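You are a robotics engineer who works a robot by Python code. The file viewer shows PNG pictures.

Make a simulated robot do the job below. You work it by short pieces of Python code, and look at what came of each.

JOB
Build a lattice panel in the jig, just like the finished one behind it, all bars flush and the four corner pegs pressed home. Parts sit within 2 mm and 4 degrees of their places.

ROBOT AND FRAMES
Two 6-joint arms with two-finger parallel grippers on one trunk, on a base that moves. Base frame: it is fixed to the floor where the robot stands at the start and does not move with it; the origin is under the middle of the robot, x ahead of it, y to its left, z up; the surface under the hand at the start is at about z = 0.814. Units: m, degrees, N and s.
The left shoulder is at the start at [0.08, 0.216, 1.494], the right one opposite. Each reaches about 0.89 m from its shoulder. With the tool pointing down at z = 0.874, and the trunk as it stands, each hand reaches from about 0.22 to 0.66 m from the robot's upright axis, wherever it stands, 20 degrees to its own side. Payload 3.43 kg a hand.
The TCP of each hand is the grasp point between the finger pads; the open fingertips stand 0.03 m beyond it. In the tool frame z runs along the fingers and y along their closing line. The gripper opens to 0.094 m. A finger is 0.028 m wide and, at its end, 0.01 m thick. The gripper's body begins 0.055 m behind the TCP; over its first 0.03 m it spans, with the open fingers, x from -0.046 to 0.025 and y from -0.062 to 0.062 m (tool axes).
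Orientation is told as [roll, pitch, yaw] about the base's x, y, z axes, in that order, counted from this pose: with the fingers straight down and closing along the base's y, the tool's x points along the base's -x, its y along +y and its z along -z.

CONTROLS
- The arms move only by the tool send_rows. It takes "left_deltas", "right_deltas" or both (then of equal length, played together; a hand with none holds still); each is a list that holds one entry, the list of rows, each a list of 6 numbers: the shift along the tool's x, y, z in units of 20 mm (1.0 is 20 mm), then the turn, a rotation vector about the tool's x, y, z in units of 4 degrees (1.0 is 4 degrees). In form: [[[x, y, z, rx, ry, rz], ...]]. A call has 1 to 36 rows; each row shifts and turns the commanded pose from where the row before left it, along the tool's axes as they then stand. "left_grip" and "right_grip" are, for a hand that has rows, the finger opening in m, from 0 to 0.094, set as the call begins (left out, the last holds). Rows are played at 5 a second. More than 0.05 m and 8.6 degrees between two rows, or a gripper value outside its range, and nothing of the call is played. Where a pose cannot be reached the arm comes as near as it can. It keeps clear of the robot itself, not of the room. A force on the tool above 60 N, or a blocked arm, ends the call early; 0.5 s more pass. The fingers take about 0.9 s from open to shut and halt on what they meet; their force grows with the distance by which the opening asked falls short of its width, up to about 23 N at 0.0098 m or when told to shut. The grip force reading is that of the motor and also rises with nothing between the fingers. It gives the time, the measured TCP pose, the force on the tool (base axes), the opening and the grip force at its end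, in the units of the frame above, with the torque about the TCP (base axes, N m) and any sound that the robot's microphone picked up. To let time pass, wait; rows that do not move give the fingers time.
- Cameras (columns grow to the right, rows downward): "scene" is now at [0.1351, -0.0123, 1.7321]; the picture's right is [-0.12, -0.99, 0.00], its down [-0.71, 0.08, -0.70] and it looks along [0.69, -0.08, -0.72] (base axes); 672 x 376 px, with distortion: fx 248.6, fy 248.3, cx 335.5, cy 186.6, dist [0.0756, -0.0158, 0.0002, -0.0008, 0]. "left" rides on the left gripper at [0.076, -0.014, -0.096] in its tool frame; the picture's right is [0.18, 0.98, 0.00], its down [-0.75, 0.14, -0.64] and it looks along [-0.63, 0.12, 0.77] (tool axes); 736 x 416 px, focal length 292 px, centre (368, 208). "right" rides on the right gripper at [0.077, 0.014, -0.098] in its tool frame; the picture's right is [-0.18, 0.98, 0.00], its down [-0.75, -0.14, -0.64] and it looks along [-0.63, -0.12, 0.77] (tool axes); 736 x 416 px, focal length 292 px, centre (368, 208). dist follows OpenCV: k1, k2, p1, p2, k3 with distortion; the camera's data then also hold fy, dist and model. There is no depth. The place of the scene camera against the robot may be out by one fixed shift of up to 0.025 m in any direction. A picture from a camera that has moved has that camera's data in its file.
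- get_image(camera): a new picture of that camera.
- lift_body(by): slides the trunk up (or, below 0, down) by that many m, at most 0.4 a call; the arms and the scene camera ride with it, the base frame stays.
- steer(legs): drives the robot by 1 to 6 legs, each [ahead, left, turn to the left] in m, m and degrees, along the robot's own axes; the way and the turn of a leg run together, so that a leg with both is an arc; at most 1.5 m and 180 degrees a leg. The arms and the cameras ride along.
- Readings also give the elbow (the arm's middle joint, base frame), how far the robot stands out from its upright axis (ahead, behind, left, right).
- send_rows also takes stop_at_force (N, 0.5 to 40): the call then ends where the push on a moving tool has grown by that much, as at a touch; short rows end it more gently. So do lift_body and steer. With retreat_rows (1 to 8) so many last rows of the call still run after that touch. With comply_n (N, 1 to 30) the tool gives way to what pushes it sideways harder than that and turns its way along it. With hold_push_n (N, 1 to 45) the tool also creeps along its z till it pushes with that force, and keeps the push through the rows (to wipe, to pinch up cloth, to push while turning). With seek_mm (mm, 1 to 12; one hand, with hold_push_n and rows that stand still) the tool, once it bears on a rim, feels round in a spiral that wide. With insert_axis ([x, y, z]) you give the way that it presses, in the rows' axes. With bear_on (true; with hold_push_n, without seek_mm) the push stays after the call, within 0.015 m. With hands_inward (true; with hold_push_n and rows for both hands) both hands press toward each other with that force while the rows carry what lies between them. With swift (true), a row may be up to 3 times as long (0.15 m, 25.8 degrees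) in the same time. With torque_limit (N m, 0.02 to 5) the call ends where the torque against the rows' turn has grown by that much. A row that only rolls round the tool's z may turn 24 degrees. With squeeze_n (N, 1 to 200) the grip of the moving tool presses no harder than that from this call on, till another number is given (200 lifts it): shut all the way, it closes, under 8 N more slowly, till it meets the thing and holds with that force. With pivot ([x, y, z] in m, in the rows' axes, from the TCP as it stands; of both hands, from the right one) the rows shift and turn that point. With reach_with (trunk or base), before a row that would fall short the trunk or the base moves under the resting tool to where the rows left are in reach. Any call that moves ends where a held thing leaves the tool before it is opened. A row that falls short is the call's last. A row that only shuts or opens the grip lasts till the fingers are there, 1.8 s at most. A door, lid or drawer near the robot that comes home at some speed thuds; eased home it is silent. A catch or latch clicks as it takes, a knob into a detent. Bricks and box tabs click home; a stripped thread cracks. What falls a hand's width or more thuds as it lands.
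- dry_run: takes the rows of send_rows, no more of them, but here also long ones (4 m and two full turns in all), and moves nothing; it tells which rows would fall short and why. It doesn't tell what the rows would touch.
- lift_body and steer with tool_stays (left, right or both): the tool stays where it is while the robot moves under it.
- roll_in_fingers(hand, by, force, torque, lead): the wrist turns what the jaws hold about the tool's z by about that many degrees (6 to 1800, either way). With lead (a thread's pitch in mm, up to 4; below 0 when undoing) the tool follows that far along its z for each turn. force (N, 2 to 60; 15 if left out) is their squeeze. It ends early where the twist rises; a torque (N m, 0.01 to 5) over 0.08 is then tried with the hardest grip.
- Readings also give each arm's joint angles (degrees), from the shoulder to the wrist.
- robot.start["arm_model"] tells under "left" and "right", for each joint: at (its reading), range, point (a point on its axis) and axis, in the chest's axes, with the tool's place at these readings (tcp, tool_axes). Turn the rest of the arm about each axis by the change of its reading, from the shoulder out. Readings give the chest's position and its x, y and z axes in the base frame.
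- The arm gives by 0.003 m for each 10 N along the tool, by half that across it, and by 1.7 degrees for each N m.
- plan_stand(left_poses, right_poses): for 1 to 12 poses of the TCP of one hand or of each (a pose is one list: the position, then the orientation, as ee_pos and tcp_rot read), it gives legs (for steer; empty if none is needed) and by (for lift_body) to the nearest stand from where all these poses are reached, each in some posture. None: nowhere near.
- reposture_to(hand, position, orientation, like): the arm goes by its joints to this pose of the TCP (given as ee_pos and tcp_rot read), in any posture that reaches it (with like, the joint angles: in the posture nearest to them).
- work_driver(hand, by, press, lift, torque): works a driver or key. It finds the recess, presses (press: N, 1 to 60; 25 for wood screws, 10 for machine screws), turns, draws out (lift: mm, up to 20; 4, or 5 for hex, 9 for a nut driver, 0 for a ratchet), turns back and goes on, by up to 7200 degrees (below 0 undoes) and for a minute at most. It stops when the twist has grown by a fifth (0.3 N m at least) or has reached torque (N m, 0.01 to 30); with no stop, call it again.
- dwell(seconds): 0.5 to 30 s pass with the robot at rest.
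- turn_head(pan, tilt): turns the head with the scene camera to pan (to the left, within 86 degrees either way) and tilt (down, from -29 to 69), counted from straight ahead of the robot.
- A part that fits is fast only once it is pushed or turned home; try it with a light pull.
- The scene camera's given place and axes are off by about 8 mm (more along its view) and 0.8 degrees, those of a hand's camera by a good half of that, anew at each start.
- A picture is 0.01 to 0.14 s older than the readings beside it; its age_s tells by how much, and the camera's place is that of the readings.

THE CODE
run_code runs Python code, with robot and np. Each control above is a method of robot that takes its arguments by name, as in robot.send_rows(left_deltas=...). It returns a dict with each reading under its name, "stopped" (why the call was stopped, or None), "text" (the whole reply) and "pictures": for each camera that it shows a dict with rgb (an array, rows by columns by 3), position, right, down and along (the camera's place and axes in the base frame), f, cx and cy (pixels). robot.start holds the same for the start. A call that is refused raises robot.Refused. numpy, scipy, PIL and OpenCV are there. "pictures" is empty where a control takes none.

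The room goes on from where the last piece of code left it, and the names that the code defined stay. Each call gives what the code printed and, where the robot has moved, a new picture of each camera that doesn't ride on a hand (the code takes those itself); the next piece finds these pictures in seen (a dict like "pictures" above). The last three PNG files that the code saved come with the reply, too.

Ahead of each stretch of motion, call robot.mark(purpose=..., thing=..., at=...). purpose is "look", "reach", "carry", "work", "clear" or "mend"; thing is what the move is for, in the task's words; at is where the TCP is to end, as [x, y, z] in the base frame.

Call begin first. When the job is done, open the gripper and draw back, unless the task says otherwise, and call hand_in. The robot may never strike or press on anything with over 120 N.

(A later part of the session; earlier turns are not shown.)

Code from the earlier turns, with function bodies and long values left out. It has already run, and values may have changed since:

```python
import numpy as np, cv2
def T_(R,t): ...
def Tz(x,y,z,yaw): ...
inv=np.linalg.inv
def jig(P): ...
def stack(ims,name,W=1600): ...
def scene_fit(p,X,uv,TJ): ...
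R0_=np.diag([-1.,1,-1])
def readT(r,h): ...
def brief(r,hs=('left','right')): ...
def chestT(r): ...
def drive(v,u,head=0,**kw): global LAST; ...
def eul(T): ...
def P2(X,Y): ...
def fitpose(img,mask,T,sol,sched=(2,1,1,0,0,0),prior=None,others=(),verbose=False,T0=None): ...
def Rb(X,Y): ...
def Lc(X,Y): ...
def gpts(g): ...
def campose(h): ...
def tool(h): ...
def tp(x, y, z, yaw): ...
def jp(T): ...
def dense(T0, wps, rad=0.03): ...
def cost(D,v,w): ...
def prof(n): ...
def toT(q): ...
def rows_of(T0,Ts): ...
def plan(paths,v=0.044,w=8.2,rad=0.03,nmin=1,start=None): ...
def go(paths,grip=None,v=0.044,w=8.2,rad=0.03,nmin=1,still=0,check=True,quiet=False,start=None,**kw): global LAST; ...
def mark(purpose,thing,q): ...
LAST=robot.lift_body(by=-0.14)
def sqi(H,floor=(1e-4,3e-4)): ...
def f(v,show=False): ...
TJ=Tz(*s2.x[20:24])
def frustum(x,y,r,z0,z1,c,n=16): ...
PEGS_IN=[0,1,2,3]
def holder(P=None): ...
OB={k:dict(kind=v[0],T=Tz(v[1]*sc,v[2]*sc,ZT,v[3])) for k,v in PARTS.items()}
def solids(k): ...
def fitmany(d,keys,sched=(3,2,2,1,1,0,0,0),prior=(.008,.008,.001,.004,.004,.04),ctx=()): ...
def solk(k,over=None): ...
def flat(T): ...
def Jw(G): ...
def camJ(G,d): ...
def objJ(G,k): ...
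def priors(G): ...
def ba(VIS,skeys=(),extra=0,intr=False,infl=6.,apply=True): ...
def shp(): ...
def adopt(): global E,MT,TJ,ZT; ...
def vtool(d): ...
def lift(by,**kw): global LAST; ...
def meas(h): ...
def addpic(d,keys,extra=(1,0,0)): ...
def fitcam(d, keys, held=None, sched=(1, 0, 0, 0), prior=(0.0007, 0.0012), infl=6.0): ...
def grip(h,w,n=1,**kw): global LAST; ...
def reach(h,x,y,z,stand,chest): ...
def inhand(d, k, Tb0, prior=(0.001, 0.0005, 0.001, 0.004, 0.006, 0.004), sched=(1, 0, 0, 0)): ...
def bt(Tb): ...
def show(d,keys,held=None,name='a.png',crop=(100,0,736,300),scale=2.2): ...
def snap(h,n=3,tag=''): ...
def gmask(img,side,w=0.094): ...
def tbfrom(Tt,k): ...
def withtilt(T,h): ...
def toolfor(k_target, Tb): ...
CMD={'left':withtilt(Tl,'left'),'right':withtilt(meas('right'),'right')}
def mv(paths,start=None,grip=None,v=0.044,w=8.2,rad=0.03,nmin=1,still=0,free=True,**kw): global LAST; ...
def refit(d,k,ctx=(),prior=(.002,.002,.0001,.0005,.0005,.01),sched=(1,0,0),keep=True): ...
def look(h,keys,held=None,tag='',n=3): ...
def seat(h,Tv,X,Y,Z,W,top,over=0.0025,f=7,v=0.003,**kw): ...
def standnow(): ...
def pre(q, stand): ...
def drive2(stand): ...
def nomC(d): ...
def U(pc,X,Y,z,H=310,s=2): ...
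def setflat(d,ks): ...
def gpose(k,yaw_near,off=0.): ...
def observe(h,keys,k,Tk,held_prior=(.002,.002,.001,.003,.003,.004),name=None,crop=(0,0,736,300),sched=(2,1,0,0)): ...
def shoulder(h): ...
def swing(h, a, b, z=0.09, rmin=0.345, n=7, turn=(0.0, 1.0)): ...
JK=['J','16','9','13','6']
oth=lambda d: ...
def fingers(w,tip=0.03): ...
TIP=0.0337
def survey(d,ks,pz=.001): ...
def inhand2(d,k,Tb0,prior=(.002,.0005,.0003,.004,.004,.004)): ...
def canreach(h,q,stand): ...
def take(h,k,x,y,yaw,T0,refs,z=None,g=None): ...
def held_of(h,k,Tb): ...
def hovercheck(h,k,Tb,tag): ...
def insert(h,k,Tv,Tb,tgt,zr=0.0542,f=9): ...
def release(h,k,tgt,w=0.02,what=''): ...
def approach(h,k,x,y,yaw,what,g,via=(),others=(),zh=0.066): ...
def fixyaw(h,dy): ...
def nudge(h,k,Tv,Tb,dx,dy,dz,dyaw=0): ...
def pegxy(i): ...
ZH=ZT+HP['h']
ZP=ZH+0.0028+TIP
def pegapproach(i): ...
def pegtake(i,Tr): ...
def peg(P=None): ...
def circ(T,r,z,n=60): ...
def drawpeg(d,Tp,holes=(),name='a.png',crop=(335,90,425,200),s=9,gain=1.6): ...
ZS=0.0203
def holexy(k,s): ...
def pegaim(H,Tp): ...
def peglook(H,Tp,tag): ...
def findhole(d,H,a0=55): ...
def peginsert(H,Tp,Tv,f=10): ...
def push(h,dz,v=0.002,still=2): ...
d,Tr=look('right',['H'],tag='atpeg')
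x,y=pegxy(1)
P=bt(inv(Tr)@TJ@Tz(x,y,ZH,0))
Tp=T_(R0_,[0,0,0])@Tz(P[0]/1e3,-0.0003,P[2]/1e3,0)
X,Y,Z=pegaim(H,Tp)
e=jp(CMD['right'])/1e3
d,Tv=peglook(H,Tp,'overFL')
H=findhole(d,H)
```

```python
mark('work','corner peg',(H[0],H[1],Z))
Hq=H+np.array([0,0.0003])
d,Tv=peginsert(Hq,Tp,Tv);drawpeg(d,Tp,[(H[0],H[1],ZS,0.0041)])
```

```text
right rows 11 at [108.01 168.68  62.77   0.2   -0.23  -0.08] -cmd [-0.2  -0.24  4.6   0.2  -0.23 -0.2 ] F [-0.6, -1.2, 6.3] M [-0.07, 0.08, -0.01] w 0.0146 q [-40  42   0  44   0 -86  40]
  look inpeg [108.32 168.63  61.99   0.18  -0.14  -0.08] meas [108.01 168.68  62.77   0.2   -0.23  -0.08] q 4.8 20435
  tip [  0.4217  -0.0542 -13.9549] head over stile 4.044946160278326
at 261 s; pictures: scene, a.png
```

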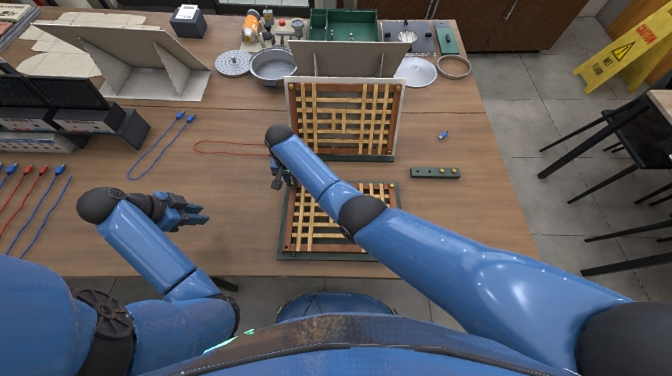

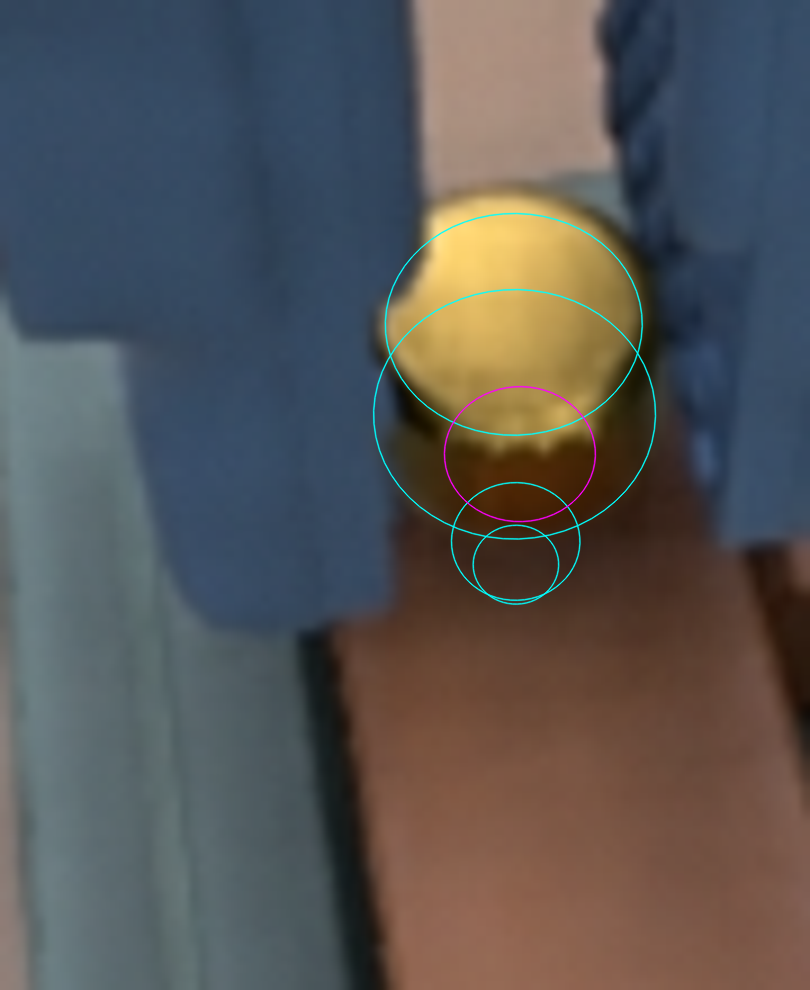

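```python
push('right',0.009)
d,Tv=peglook(H,Tp,'home');drawpeg(d,inv(Tv)@TJ@Tz(H[0],H[1],ZS,0),[])
```

```text
right rows 9 at [108.51 168.74  57.12   0.16  -0.33  -0.07] -cmd [ 0.3  -0.18  7.95  0.16 -0.33 -0.19] F [-2.4, -0.9, 14.1] M [-0.07, 0.13, -0.01] w 0.0146 q [-40  43   0  42   0 -85  40]
STOP/NOTE: None ['heard: snap']
  mean [-3.08, -0.66, 14.43]
  look home [108.64 168.66  56.83   0.28  -0.18  -0.07] meas [108.51 168.74  57.12   0.16  -0.33  -0.07] q 5.1 20393
  tip [  0.7747   0.3879 -19.1128] head over stile -1.1131524696953097
at 263 s; pictures: scene, a.png
```

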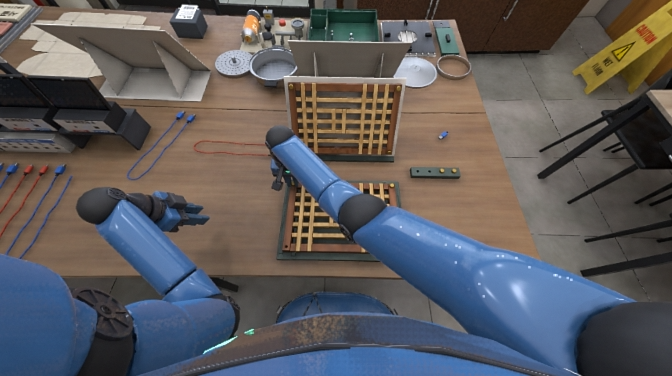

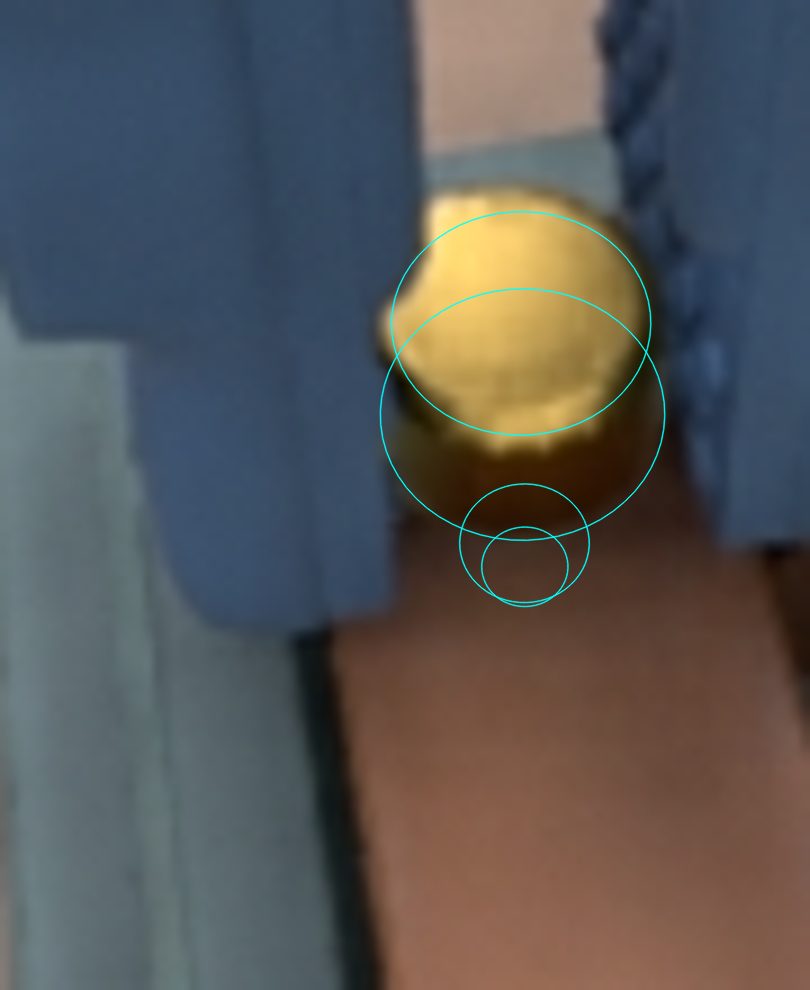

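```python
mark('clear','corner peg',(0.108,0.169,0.088))
push('right',-0.0072,v=0.004,still=0)
grip('right',0.027)
d,Tv=look('right',JK,tag='rel1');drawpeg(d,inv(Tv)@TJ@Tz(H[0],H[1],ZS,0),[],name='c.png');HFL=H.copy()
def pegapproach(i,via=()):
    x,y=pegxy(i);e=jp(CMD['right']);mark('reach','corner peg',(x,y,ZP))
    mv({'right':[(e[0]/1e3,e[1]/1e3,0.088,0),*via,(x,y,0.088,0),(x,y,0.068,0)]},rad=0.025,grip={'right':0.027})
    d,T=look('right',['H'],tag='hoverpeg');show(d,['H'],crop=(150,0,600,290),scale=2);return d,T
r,Tr=pegapproach(2,[(0.12,-0.22,0.088,0)]);print(ZP,ZH)
```

```text
right rows 2 at [108.56 168.75  57.25   0.14  -0.22  -0.08] -cmd [ 0.35 -0.17  0.88  0.14 -0.22 -0.2 ] F [0.4, 0.7, -0.1] M [-0.04, -0.02, -0.02] w 0.0146 q [-40  42   0  44   0 -85  40]
  mean None
grip right 0.0265 0.0 F [0.3, 0.1, 0.0] M [-0.02, -0.02, -0.01] None 
  look rel1 [108.72 168.73  56.79   0.32  -0.06  -0.05] meas [108.9  168.68  56.41   0.14  -0.23   0.04] q 5.2 20726
right rows 15 at [ 179.47 -358.36   68.42    0.14   -0.11   -0.06] -cmd [-0.44 -2.35  0.42  0.14 -0.11 -0.06] F [-1.2, 0.4, 0.5] M [0.0, 0.04, -0.01] w 0.0265 q [ 16  31   0  65   0 -96 -16]
  look hoverpeg [ 178.87 -358.27   68.61    0.2    -0.09   -0.06] meas [ 179.47 -358.36   68.42    0.14   -0.11   -0.06] q 3.5 5474
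0.04266881866129809 0.006168818661298089
at 268 s; pictures: scene, c.png, a.png
```

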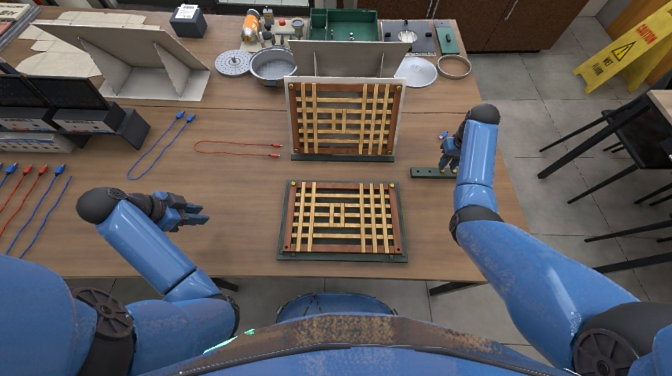

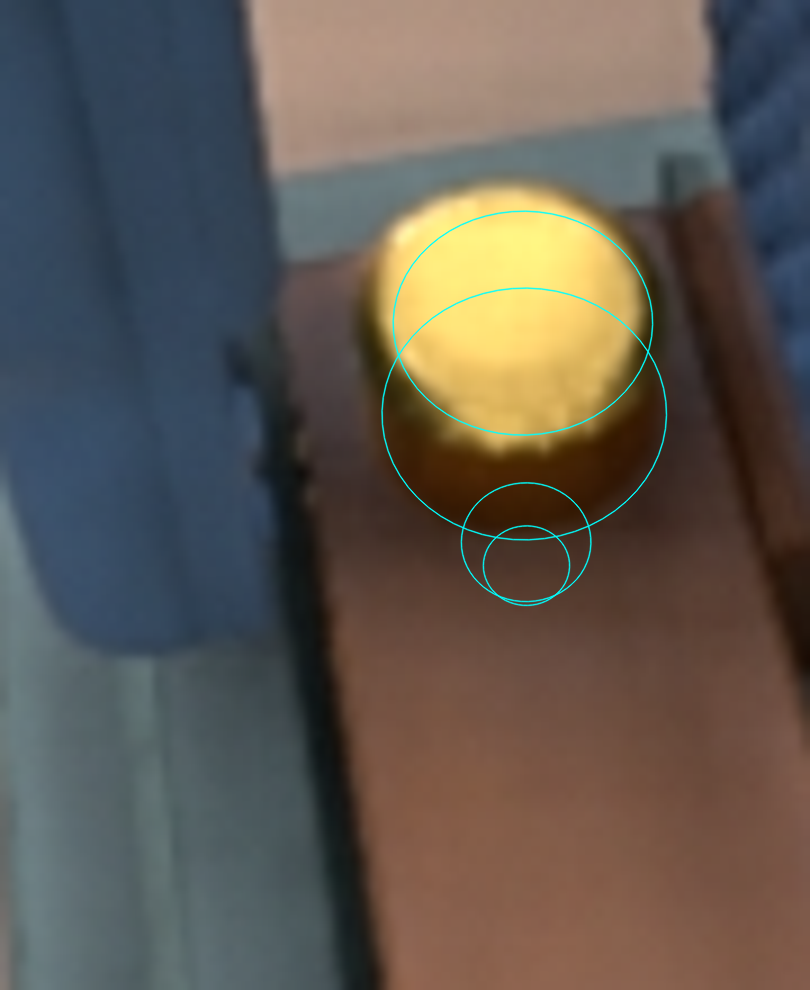

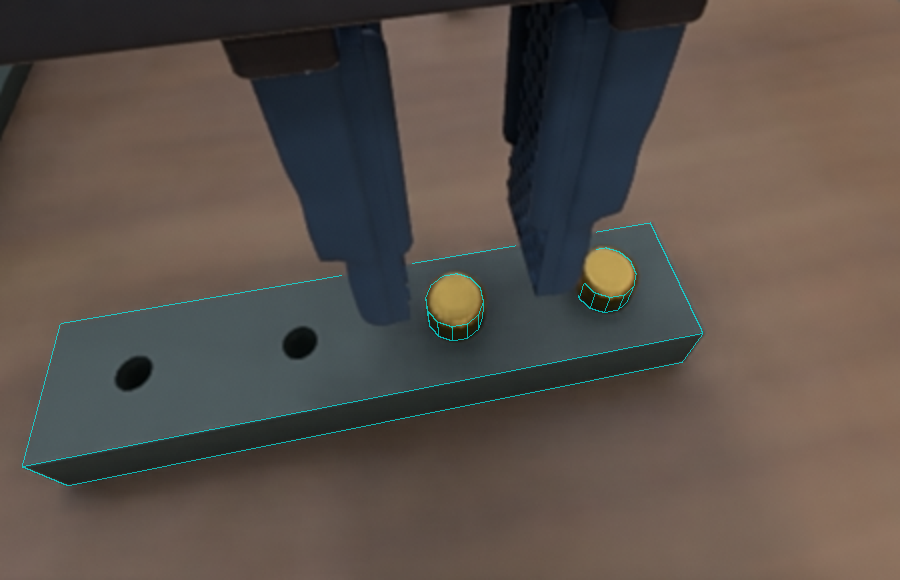

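```python
def pegtake(i,Tr):
    x,y=pegxy(i);y-=0.0006
    mv({'right':[(x,y,0.055,0),(x,y,ZP+0.0022,0)]},start={'right':Tr},v=0.01)
    d,T=look('right',['H'],tag='atpeg');x,y=pegxy(i);P=bt(inv(T)@TJ@Tz(x,y,ZH,0));print('  peg in hand',P,'tips over block',jp(T)[2]-TIP*1e3-ZH*1e3)
    return d,T,P
def pegcarry(i,P,H,via,tag):
    assert abs(P[1])<1.6 and abs(P[0])<3 and -38.6<P[2]<-36.2
    grip('right',0.0);assert 0.0135<LAST['right_gripper_width']<0.0158
    PEGS_IN.remove(i)
    Tp=T_(R0_,[0,0,0])@Tz(P[0]/1e3,-0.0004,P[2]/1e3,0)
    X,Y,Z=pegaim(H,Tp);print(H,X,Y,Z)
    mark('carry','corner peg',(X,Y,Z))
    e=jp(CMD['right'])/1e3
    mv({'right':[(e[0],e[1],0.094,0),*via,(X,Y,0.095,0),(X,Y,Z+0.026,0)]},rad=0.018)
    d,Tv=peglook(H,Tp,tag);H=findhole(d,H);drawpeg(d,Tp,[(H[0],H[1],ZS,0.0041)]);show(d,[],None,'b.png')
    return d,Tv,Tp,H,Z
d,Tr,P=pegtake(2,Tr)
d,Tv,Tp,H,Z=pegcarry(2,P,holexy('7',-1),[],'overNL')
```

```text
right rows 4 at [ 180.94 -354.95   44.59    0.14   -0.21   -0.02] -cmd [ 0.11 -0.01  0.23  0.14 -0.21 -0.08] F [0.4, -0.7, 0.2] M [-0.01, -0.02, 0.01] w 0.0265 q [ 16  31   0  60   0 -92 -16]
  look atpeg [ 179.91 -355.35   44.2     0.19   -0.18   -0.04] meas [ 180.94 -354.95   44.59    0.14   -0.21   -0.02] q 3.7 6191
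  peg in hand [ -0.13  -0.79 -38.03  -0.19   0.18   0.04] tips over block 4.331181338701911
grip right 0.0147 22.7 F [0.5, -1.0, -1.0] M [-0.03, -0.03, -0.02] None 
[-0.1082  0.169 ] -0.10807 0.16940000000000002 0.05833
DRY: right hand would fall short: row 16, 17 (row 16: the arm would meet the robot's body; short by 0.012 m and 0.0 degrees; no clear posture reaches the last pose from here; it does with the base 0.0 m ahead and 0.1 to the left; it does with the tool turned by [4.0, 14.0, 0.0] degrees about the base axes; with reach_with the robot looks for a place from which the rows are in reach)
Traceback (most recent call last):
  File "code122", line 18, in <module>
    d,Tv,Tp,H,Z=pegcarry(2,P,holexy('7',-1),[],'overNL')
                ~~~~~~~~^^^^^^^^^^^^^^^^^^^^^^^^^^^^^^^^
  File "code122", line 14, in pegcarry
    mv({'right':[(e[0],e[1],0.094,0),*via,(X,Y,0.095,0),(X,Y,Z+0.026,0)]},rad=0.018)
    ~~^^^^^^^^^^^^^^^^^^^^^^^^^^^^^^^^^^^^^^^^^^^^^^^^^^^^^^^^^^^^^^^^^^^^^^^^^^^^^^
  File "code41", line 10, in mv
    if 'every row is in reach' not in t or 'short' in t: print('DRY:',t); raise RuntimeError('not in reach')
                                                                          ^^^^^^^^^^^^^^^^^^^^^^^^^^^^^^^^^^
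RuntimeError: not in reach
at 270 s; pictures: scene
```

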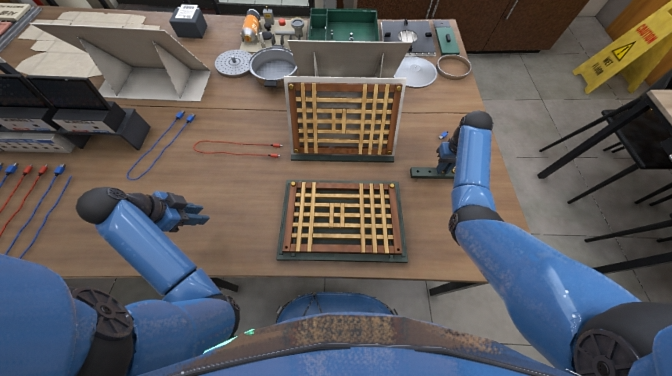

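```python
def pegcarry2(P,H,via,tag):
    Tp=T_(R0_,[0,0,0])@Tz(P[0]/1e3,-0.0004,P[2]/1e3,0)
    X,Y,Z=pegaim(H,Tp);print(H,X,Y,Z)
    mark('carry','corner peg',(X,Y,Z))
    e=jp(CMD['right'])/1e3
    mv({'right':[(e[0],e[1],0.094,0),*via,(X,Y,0.094,0),(X,Y,Z+0.026,0)]},rad=0.018)
    d,Tv=peglook(H,Tp,tag);H=findhole(d,H);drawpeg(d,Tp,[(H[0],H[1],ZS,0.0041)]);show(d,[],None,'b.png')
    return d,Tv,Tp,H,Z
print(PEGS_IN)
d,Tv,Tp,H,Z=pegcarry2(P,holexy('8',+1),[],'overNR')
```

```text
[3]
[-0.1081 -0.1694] -0.10796983550663507 -0.16898849546351696 0.05833
right rows 11 at [-109.1  -167.74   84.03    0.12   -0.09   -0.04] -cmd [-1.13  1.25 -0.3   0.12 -0.09 -0.04] F [-0.5, 0.6, 0.4] M [0.02, 0.01, 0.02] w 0.0147 q [ -10  -18    0  129    0 -110   10]
  look overNR [-109.55 -167.84   84.31    0.25   -0.19   -0.06] meas [-109.1  -167.74   84.03    0.12   -0.09   -0.04] q 5.3 29443
  tip [-1.39    1.3943  7.9738] head over stile 25.97348162348878
  hole [-107.7264 -169.1691    4.408 ] rms 0.16 26
at 272 s; pictures: scene, a.png, b.png
```

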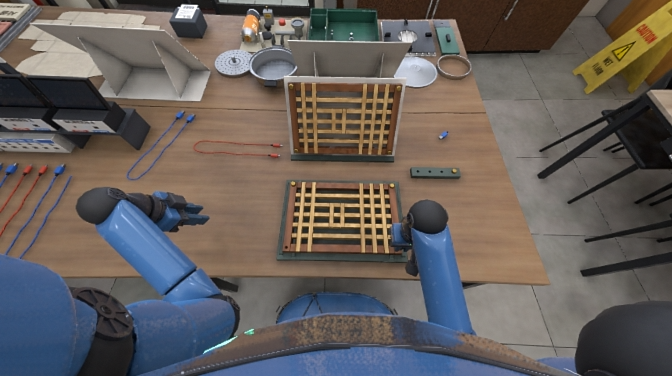

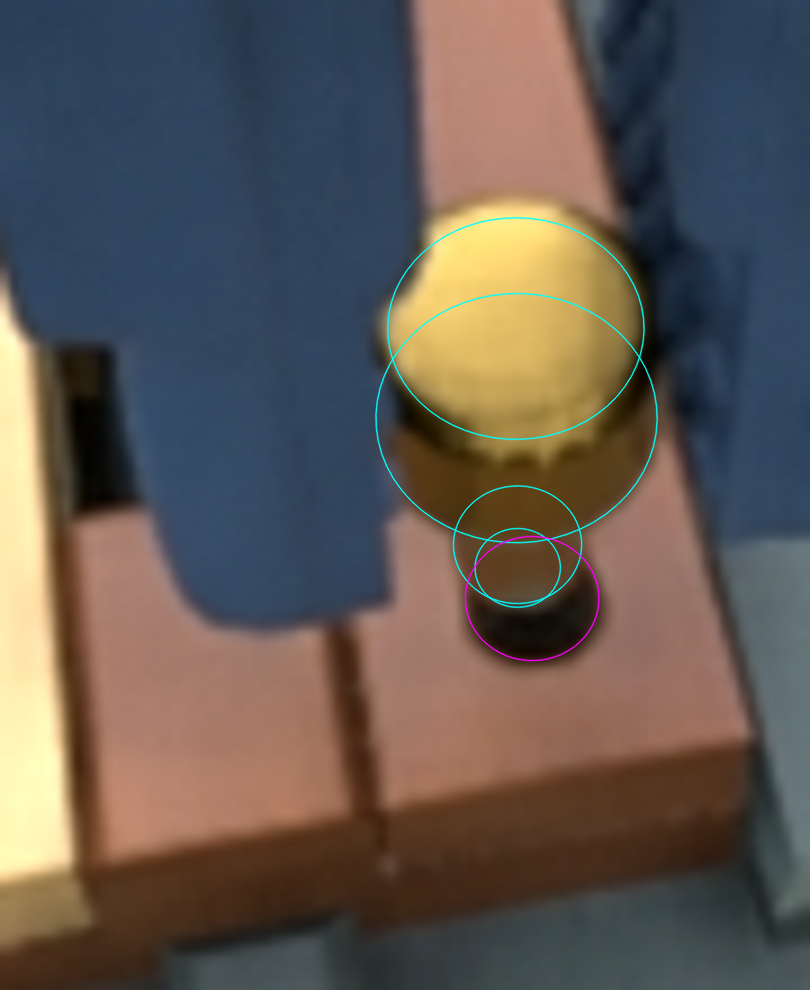

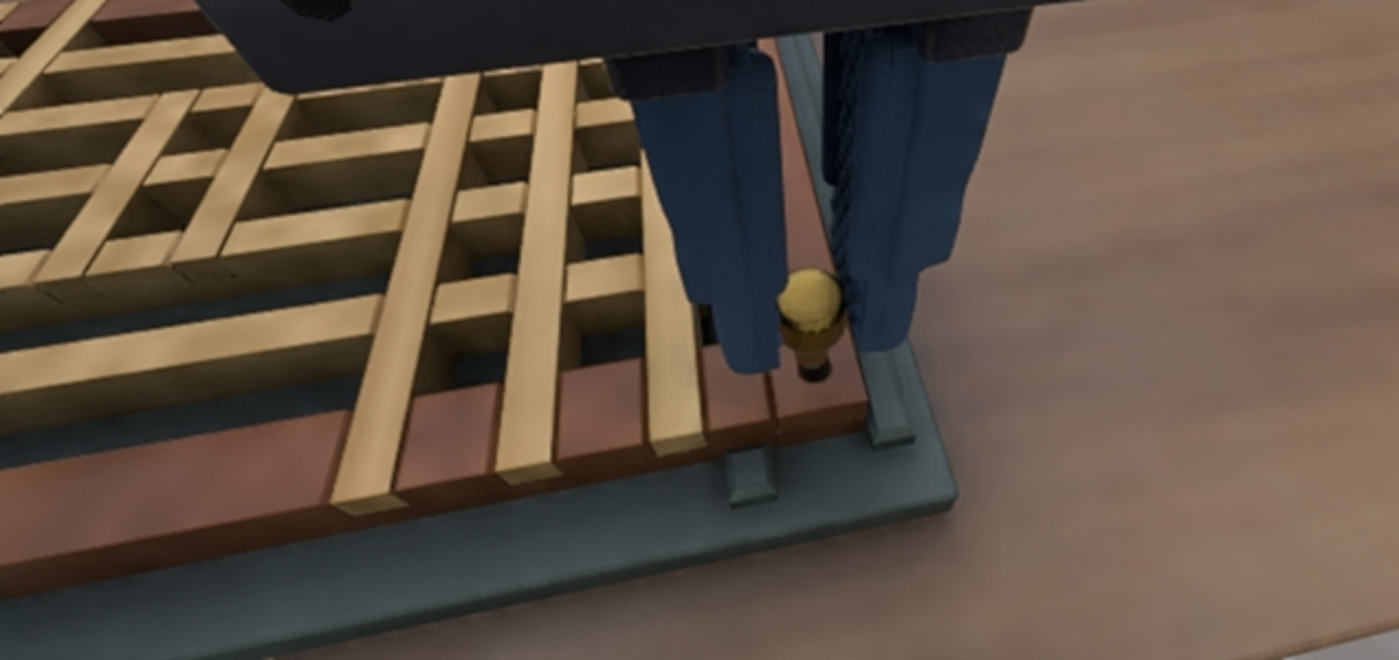

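```python
mark('work','corner peg',(H[0],H[1],Z))
d,Tv=peginsert(H,Tp,Tv);drawpeg(d,Tp,[(H[0],H[1],ZS,0.0041)])
A=inv(TJ)@Tv@Tp;hh=A[2,3]-ZS
print(LAST['stopped'],hh)
```

```text
right rows 11 at [-107.04 -168.98   61.89    0.14   -0.21    0.01] -cmd [-0.55  0.87  4.1   0.14 -0.21 -0.05] F [0.3, 1.1, -1.8] M [0.04, -0.04, -0.01] w 0.0147 q [ -10  -19    0  125    0 -106   10]
STOP/NOTE: stopped in row 11 (right hand): the force on the tool changed by as much as was asked; the commanded pose now lies on the row's line, as far along as the tool got ["stopped in row 11 (right hand): the force on the tool changed by as much as was asked; the commanded pose now lies on the row's line, as far along as the tool got"]
  look inpeg [-107.51 -169.25   62.1     0.16   -0.25   -0.07] meas [-107.04 -168.98   61.89    0.14   -0.21    0.01] q 5.1 27041
  tip [  0.3339  -0.3202 -14.2317] head over stile 3.7680632204305926
stopped in row 11 (right hand): the force on the tool changed by as much as was asked; the commanded pose now lies on the row's line, as far along as the tool got 0.0037680632204305925
at 275 s; pictures: scene, a.png
```

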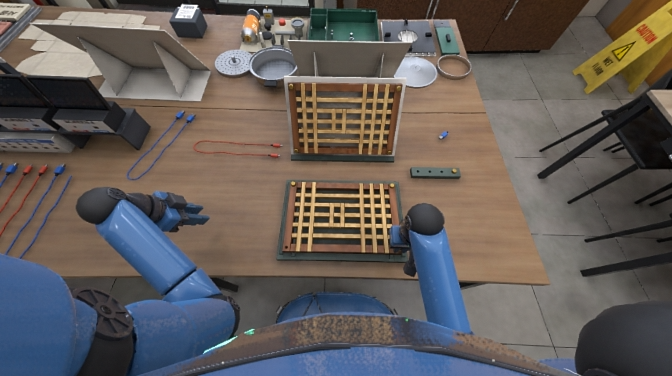

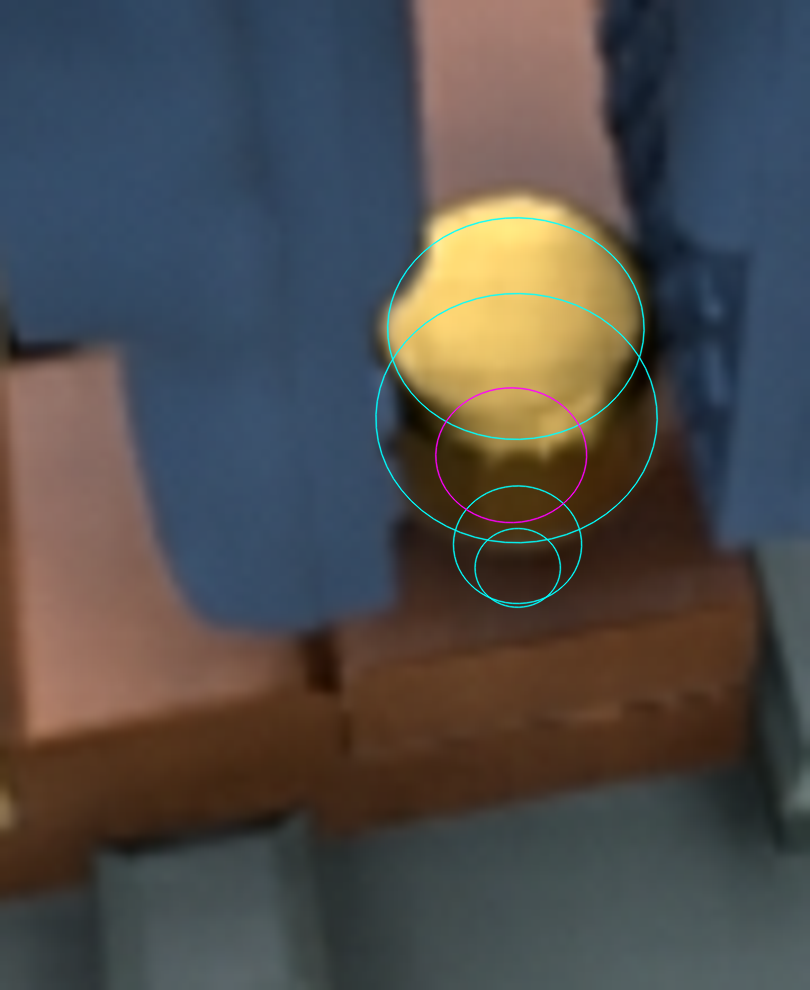

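```python
push('right',0.0095)
d,Tv=peglook(H,Tp,'home');drawpeg(d,inv(Tv)@TJ@Tz(H[0],H[1],ZS,0),[])
```

```text
right rows 9 at [-106.84 -169.67   56.58    0.05   -0.32   -0.02] -cmd [ 0.2  -0.69  4.19 -0.09 -0.11 -0.03] F [-1.6, -0.6, 10.1] M [-0.05, 0.03, -0.01] w 0.0147 q [ -10  -19    0  124    0 -105   10]
STOP/NOTE: None ['heard: snap']
  mean [-1.58, -0.03, 9.54]
  look home [-107.49 -169.24   57.05    0.11   -0.33   -0.09] meas [-106.84 -169.67   56.58    0.05   -0.32   -0.02] q 5.0 26170
  tip [  0.4276  -0.3568 -19.2854] head over stile -1.2857236545545172
at 277 s; pictures: scene, a.png
```

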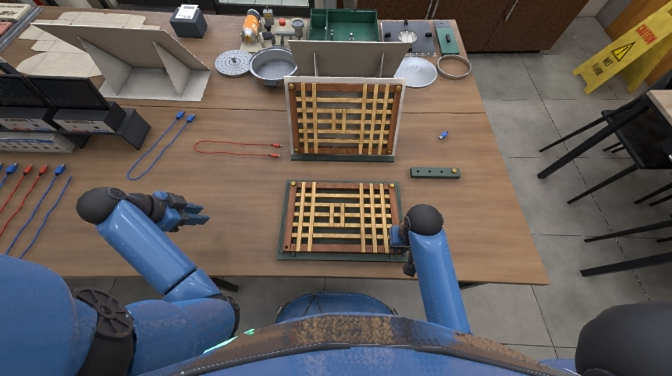

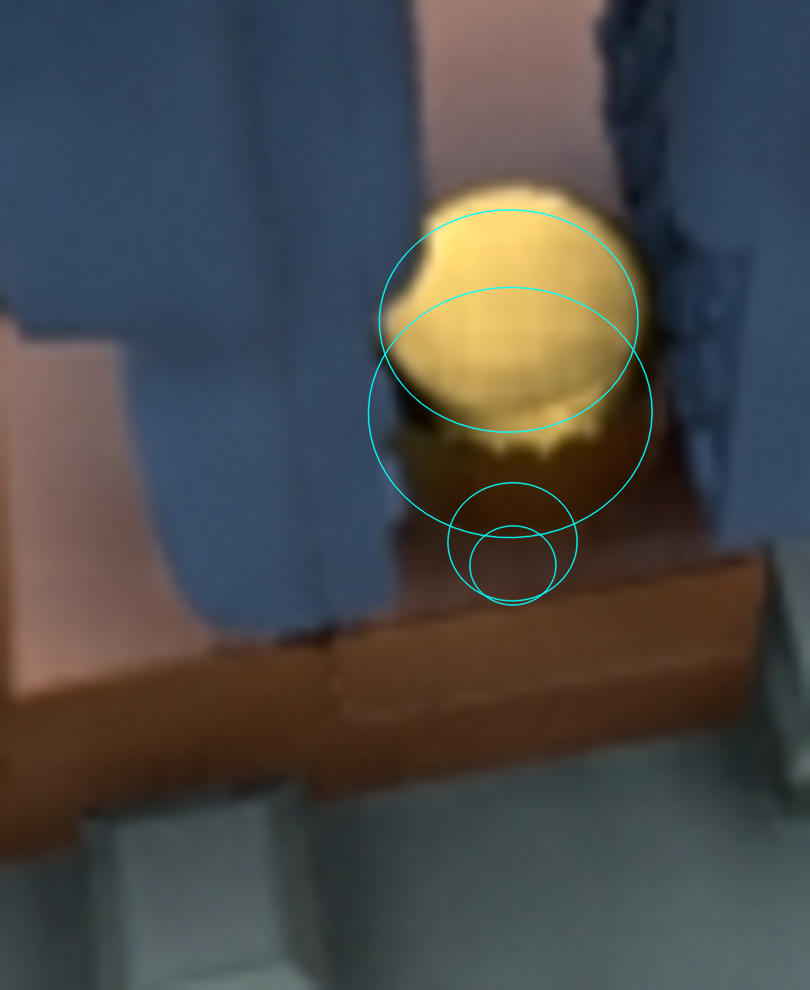

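```python
mark('clear','corner peg',(-0.108,-0.169,0.088))
push('right',-0.0042,v=0.0045,still=0)
grip('right',0.027)
d,Tv=look('right',JK,tag='rel2');drawpeg(d,inv(Tv)@TJ@Tz(H[0],H[1],ZS,0),[],name='c.png');HNR=H.copy()
r,Tr=pegapproach(3)
```

```text
right rows 1 at [-106.68 -169.62   56.6     0.07   -0.22   -0.01] -cmd [ 0.36 -0.64  0.01 -0.07 -0.01 -0.02] F [-0.7, -0.5, 1.1] M [-0.02, 0.04, 0.01] w 0.0147 q [ -10  -19    0  124    0 -105   10]
  mean None
grip right 0.0266 0.1 F [0.2, -0.1, -0.4] M [-0.02, 0.01, 0.02] None 
  look rel2 [-107.37 -169.22   56.89    0.13   -0.27   -0.08] meas [-106.71 -169.59   56.48    0.06   -0.24   -0.  ] q 5.0 26639
right rows 11 at [ 179.03 -399.75   68.83    0.22    0.3    -0.07] -cmd [-0.87 -1.78  0.83  0.22  0.3  -0.07] F [-0.4, 0.4, -0.2] M [0.01, 0.0, 0.0] w 0.0266 q [ 20  34   0  60   0 -94 -20]
  look hoverpeg [ 178.75 -400.26   68.36    0.25    0.33   -0.04] meas [ 179.03 -399.75   68.83    0.22    0.3    -0.07] q 3.1 5445
at 281 s; pictures: scene, c.png, a.png
```

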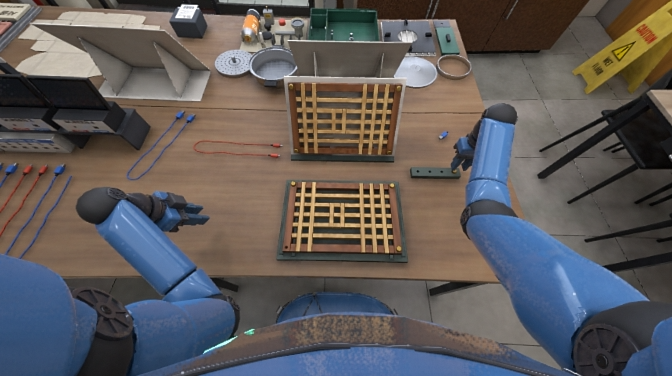

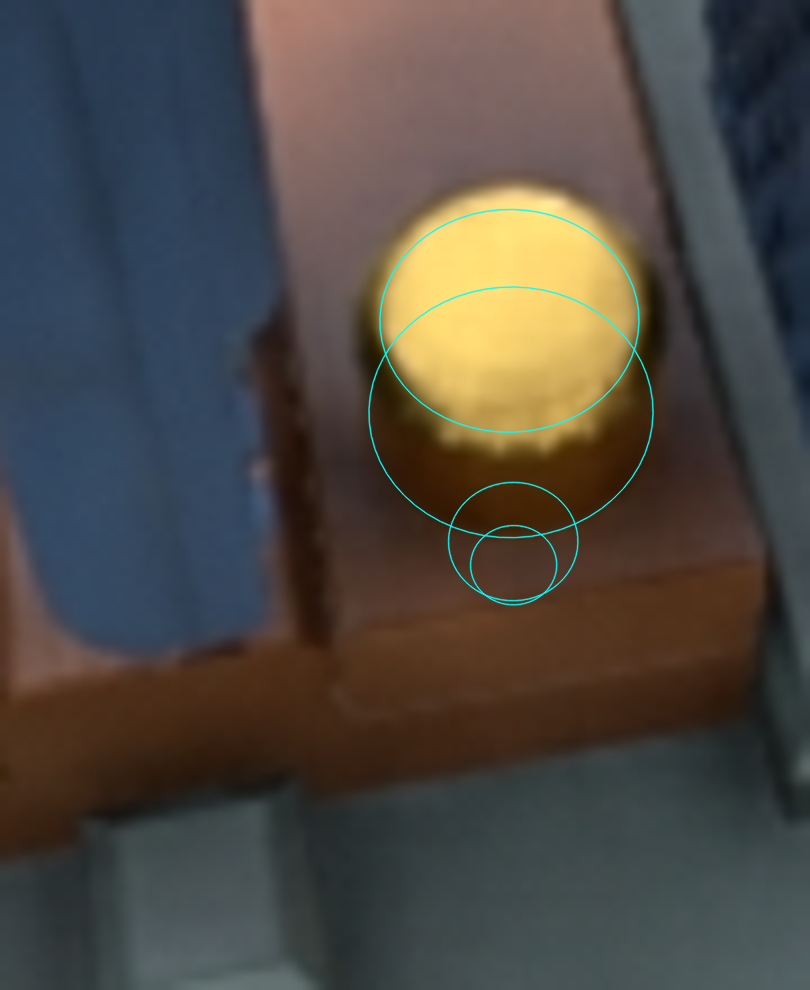

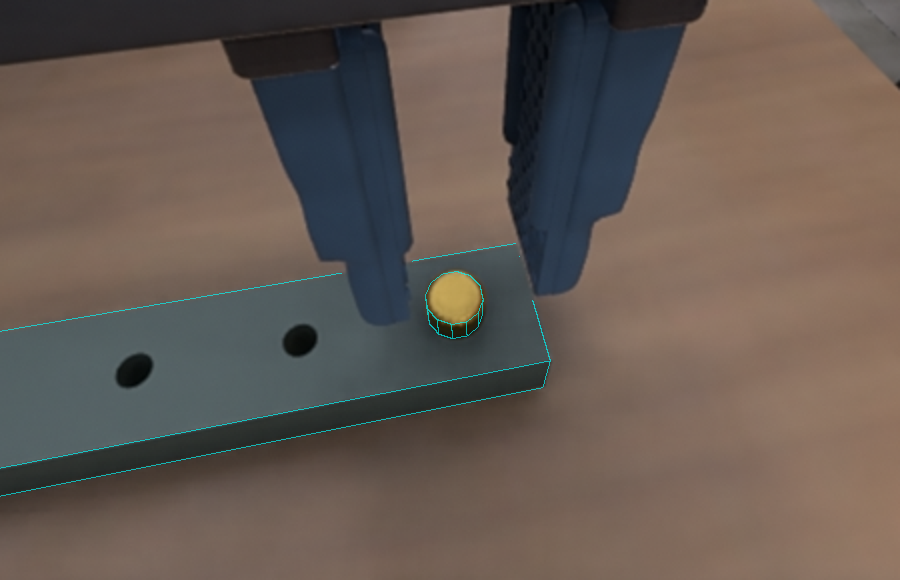

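```python
d,Tr,P=pegtake(3,Tr)
assert abs(P[1])<1.6 and abs(P[0])<3 and -38.6<P[2]<-36.0
grip('right',0.0);PEGS_IN.remove(3)
e=jp(CMD['right'])/1e3
def tst(wps):
    R=plan({'right':wps},0.044,8.2,0.018,1,{'right':CMD['right']})
    return robot.dry_run(right_deltas=[R['right'][:36]])['text']
for yaw in (0,30,60,-30):
    print(yaw,tst([(e[0],e[1],0.094,0),(-0.108,0.169,0.094,yaw),(-0.108,0.169,0.048,yaw)]))
for dx,dy in ((0,0.05),(0,0.08),(0,0.1),(0,0.12),(0,0.15),(0.04,0),(0.06,0),(0.08,0)):
    print(dx,dy,tst([(e[0],e[1],0.094,0),(-0.108+dx,0.169-dy,0.094,0),(-0.108+dx,0.169-dy,0.044,0)]))
print(jp(TJ@standnow()@T_(R0_,[0,0,0])) , LAST['text'])
```

```text
right rows 4 at [ 181.51 -397.29   44.04    0.12    0.28   -0.01] -cmd [ 0.67 -0.56 -0.67  0.12  0.28 -0.05] F [-0.1, -0.2, 0.5] M [-0.04, 0.0, 0.01] w 0.0266 q [ 20  35   0  55   0 -89 -20]
  look atpeg [ 180.73 -397.85   43.7     0.16    0.34   -0.04] meas [ 181.51 -397.29   44.04    0.12    0.28   -0.01] q 3.2 6043
  peg in hand [ -0.6   -0.23 -37.54  -0.16  -0.34   0.04] tips over block 3.831181338701911
grip right 0.0143 23.3 F [0.4, 0.0, 0.2] M [-0.01, 0.01, 0.0] None 
0 right hand would fall short: row 17, 18 (row 17: the arm would meet the robot's body; short by 0.013 m and 0.0 degrees; no clear posture reaches the last pose from here; it does with the base 0.0 m ahead and 0.1 to the left; it does with the tool turned by [4.0, 14.0, 0.0] degrees about the base axes; with reach_with the robot looks for a place from which the rows are in reach)
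30 right hand would fall short: row 17, 18 (row 17: the arm would meet the robot's body; short by 0.013 m and 1.0 degrees; no clear posture reaches the last pose from here; it does with the base 0.0 m ahead and 0.1 to the left; it does with the tool turned by [-4.0, 14.0, 0.0] degrees about the base axes; with reach_with the robot looks for a place from which the rows are in reach)
60 right hand would fall short: row 17, 18 (row 17: the arm would meet the robot's body; short by 0.012 m and 1.0 degrees; no clear posture reaches the last pose from here; it does with the base 0.0 m ahead and 0.1 to the left; it does with the tool turned by [0.0, 15.0, 0.0] degrees about the base axes; with reach_with the robot looks for a place from which the rows are in reach)
-30 right hand would fall short: row 17, 18 (row 17: the arm would meet the robot's body; short by 0.012 m and 1.0 degrees; no clear posture reaches the last pose from here; it does with the base 0.0 m ahead and 0.1 to the left; it does with the tool turned by [0.0, 15.0, 0.0] degrees about the base axes; with reach_with the robot looks for a place from which the rows are in reach)
0 0.05 every row is in reach
0 0.08 every row is in reach
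0 0.1 every row is in reach
0 0.12 every row is in reach
0 0.15 every row is in reach
0.04 0 every row is in reach
0.06 0 every row is in reach
0.08 0 every row is in reach
[-416.11    7.1     0.      0.      0.     -0.2 ] time: 282.9
left_ee_pos: [0.6834, 0.0993, 0.9207]
left_tcp_rot: [0.3, -25.2, -65.1]
left_force: [0.0, 1.0, -0.2]
left_mean force: [-0.19, -0.08, 0.3]
left_ft_torque: [0.03, -0.01, -0.02]
left_gripper_width: 0.03
left_grip_force: 0.0
left_joint angles: [47.9, 1.8, 0.0, 111.0, 27.5, -113.6, -86.8]
left_elbow: [0.3882, 0.0112, 1.0181]
right_ee_pos: [0.6866, -0.7469, 0.8549]
right_tcp_rot: [0.1, 0.2, -15.0]
right_force: [0.4, 0.0, 0.2]
right_mean force: [0.04, 0.18, 0.03]
right_ft_torque: [-0.01, 0.01, 0.0]
right_gripper_width: 0.0143
right_grip_force: 23.3
right_joint angles: [19.7, 34.6, 0.0, 54.7, 0.0, -89.5, -19.9]
right_elbow: [0.4274, -0.5651, 1.1012]
right joints allow a turn about the tool's z of: [190.0, -150.0]
trunk travel left (down, up): [-0.71, 0.13]
robot x, y, heading: [0.2105, -0.202, -15.4]
stands out: [0.65, 0.391, 0.543, 0.451]
chest position: [0.2131, -0.2021, 1.3785]
chest axes: [[0.9651, -0.2621, -0.0003], [0.2621, 0.9651, 0.0], [0.0002, -0.0001, 1.0]]
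head pan, tilt: [0.0, 61.9]
at 283 s; pictures: scene
```

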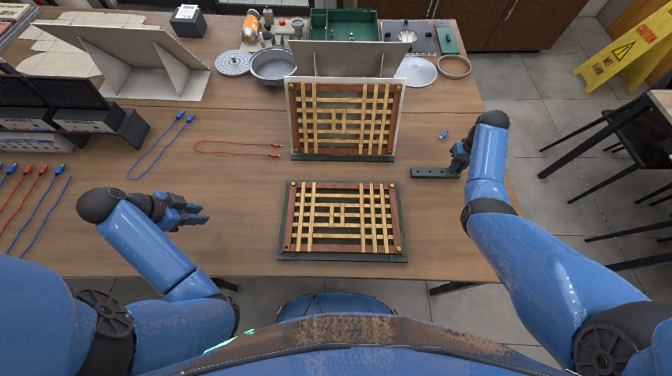

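```python
H=holexy('7',-1)
Tp=T_(R0_,[0,0,0])@Tz(P[0]/1e3,-0.0004,P[2]/1e3,0)
X,Y,Z=pegaim(H,Tp);print(H,X,Y,Z)
mark('carry','corner peg',(X,Y,Z))
e=jp(CMD['right'])/1e3
mv({'right':[(e[0],e[1],0.094,0),(0.07,-0.17,0.095,0),(X+0.06,Y,0.091,0)]},rad=0.018)
S=standnow();drive2((S[0,3]-0.06,S[1,3],np.degrees(np.arctan2(S[1,0],S[0,0]))))
print(LAST['stopped'])
d,Tv=peglook(H,Tp,'overNL');show(d,[],None,'b.png')
H=findhole(d,H);drawpeg(d,Tp,[(H[0],H[1],ZS,0.0041)])
```

```text
[-0.1082  0.169 ] -0.1076 0.16940000000000002 0.057839999999999996
right rows 17 at [-46.72 169.09  91.57  -0.     0.26  -0.07] -cmd [ 0.88 -0.31  0.57 -0.    0.26 -0.07] F [0.6, 0.9, -0.8] M [0.02, -0.01, 0.01] w 0.0143 q [ -53   21    0   86    0 -107   52]
leg [-0.06   -0.0002] 0.0 -> stand [-0.4809  0.0079] -0.1
   left [-103.69  420.75  110.35    0.34  -25.29  -50.  ] -cmd [ 1.69 -0.22  0.36  0.34 -0.29 -0.11]
   right [-109.7   170.04   93.02    0.06    0.06    0.06] -cmd [ 2.68 -0.35  1.88  0.06  0.06 -0.05]
None
  look overNL [-110.42  169.73   92.67    0.18   -0.1     0.05] meas [-109.7   170.04   93.02    0.06    0.06    0.06] q 6.1 28588
  tip [-2.7255  0.5042 16.8288] head over stile 34.82865741885589
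  hole [-107.8856  168.9016    4.2249] rms 0.06 26
at 288 s; pictures: scene, b.png, a.png
```

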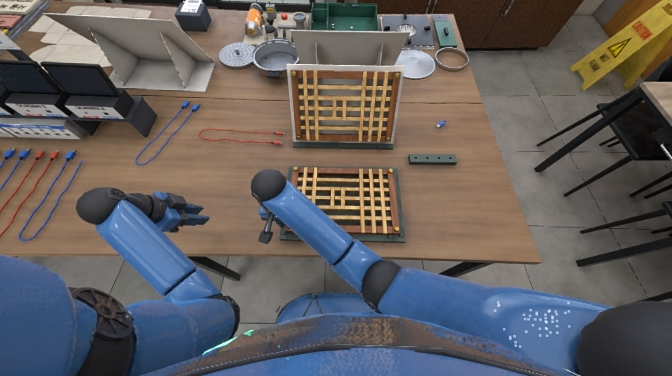

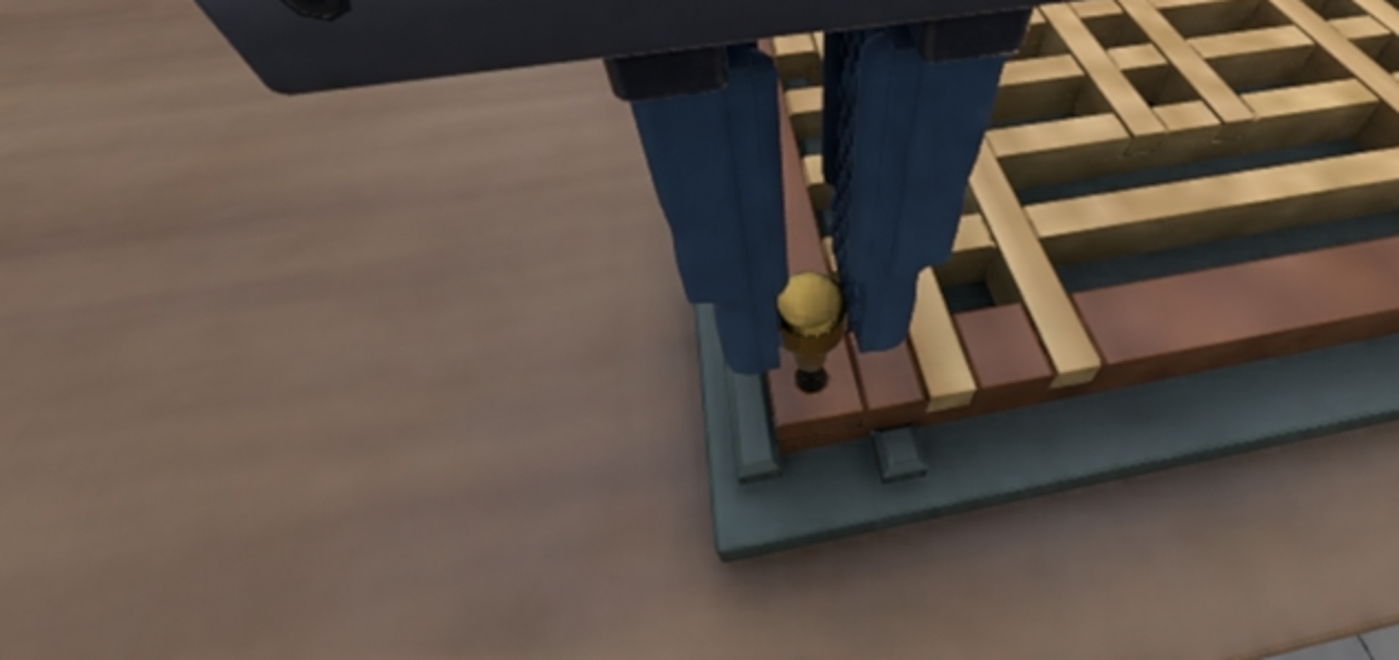

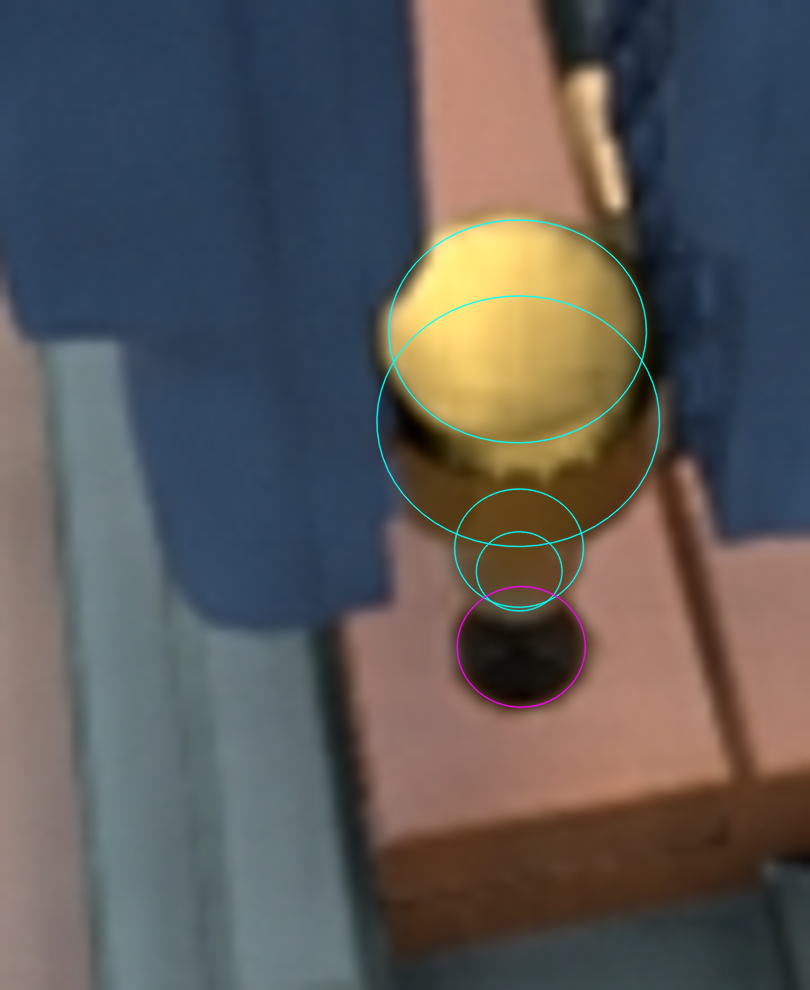

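```python
Tp=T_(R0_,[0,0,0])@Tz(P[0]/1e3-0.0006,-0.0003,P[2]/1e3,0)
mark('work','corner peg',(H[0],H[1],Z))
d,Tv=peginsert(H,Tp,Tv);drawpeg(d,Tp,[(H[0],H[1],ZS,0.0041)])
print(LAST['stopped'])
```

```text
right rows 14 at [-104.93  170.15   75.39    0.03    0.28    0.08] -cmd [ 3.81  0.46 19.58  0.03  0.28  0.02] F [-0.8, 0.1, 0.9] M [0.03, 0.01, -0.01] w 0.0143 q [ -52   21    0   83    0 -104   52]
STOP/NOTE: stopped in row 10 (right hand): the force on the tool changed by as much as was asked; the commanded pose now lies on the row's line, as far along as the tool got ["stopped in row 10 (right hand): the force on the tool changed by as much as was asked; the commanded pose now lies on the row's line, as far along as the tool got"]
  look inpeg [-104.53  169.93   75.2     0.15    0.27    0.04] meas [-104.93  170.15   75.39    0.03    0.28    0.08] q 5.6 27747
  tip [ 1.8924  0.8662 -0.6303] head over stile 17.369466722612753
stopped in row 10 (right hand): the force on the tool changed by as much as was asked; the commanded pose now lies on the row's line, as far along as the tool got
at 291 s; pictures: scene, a.png
```

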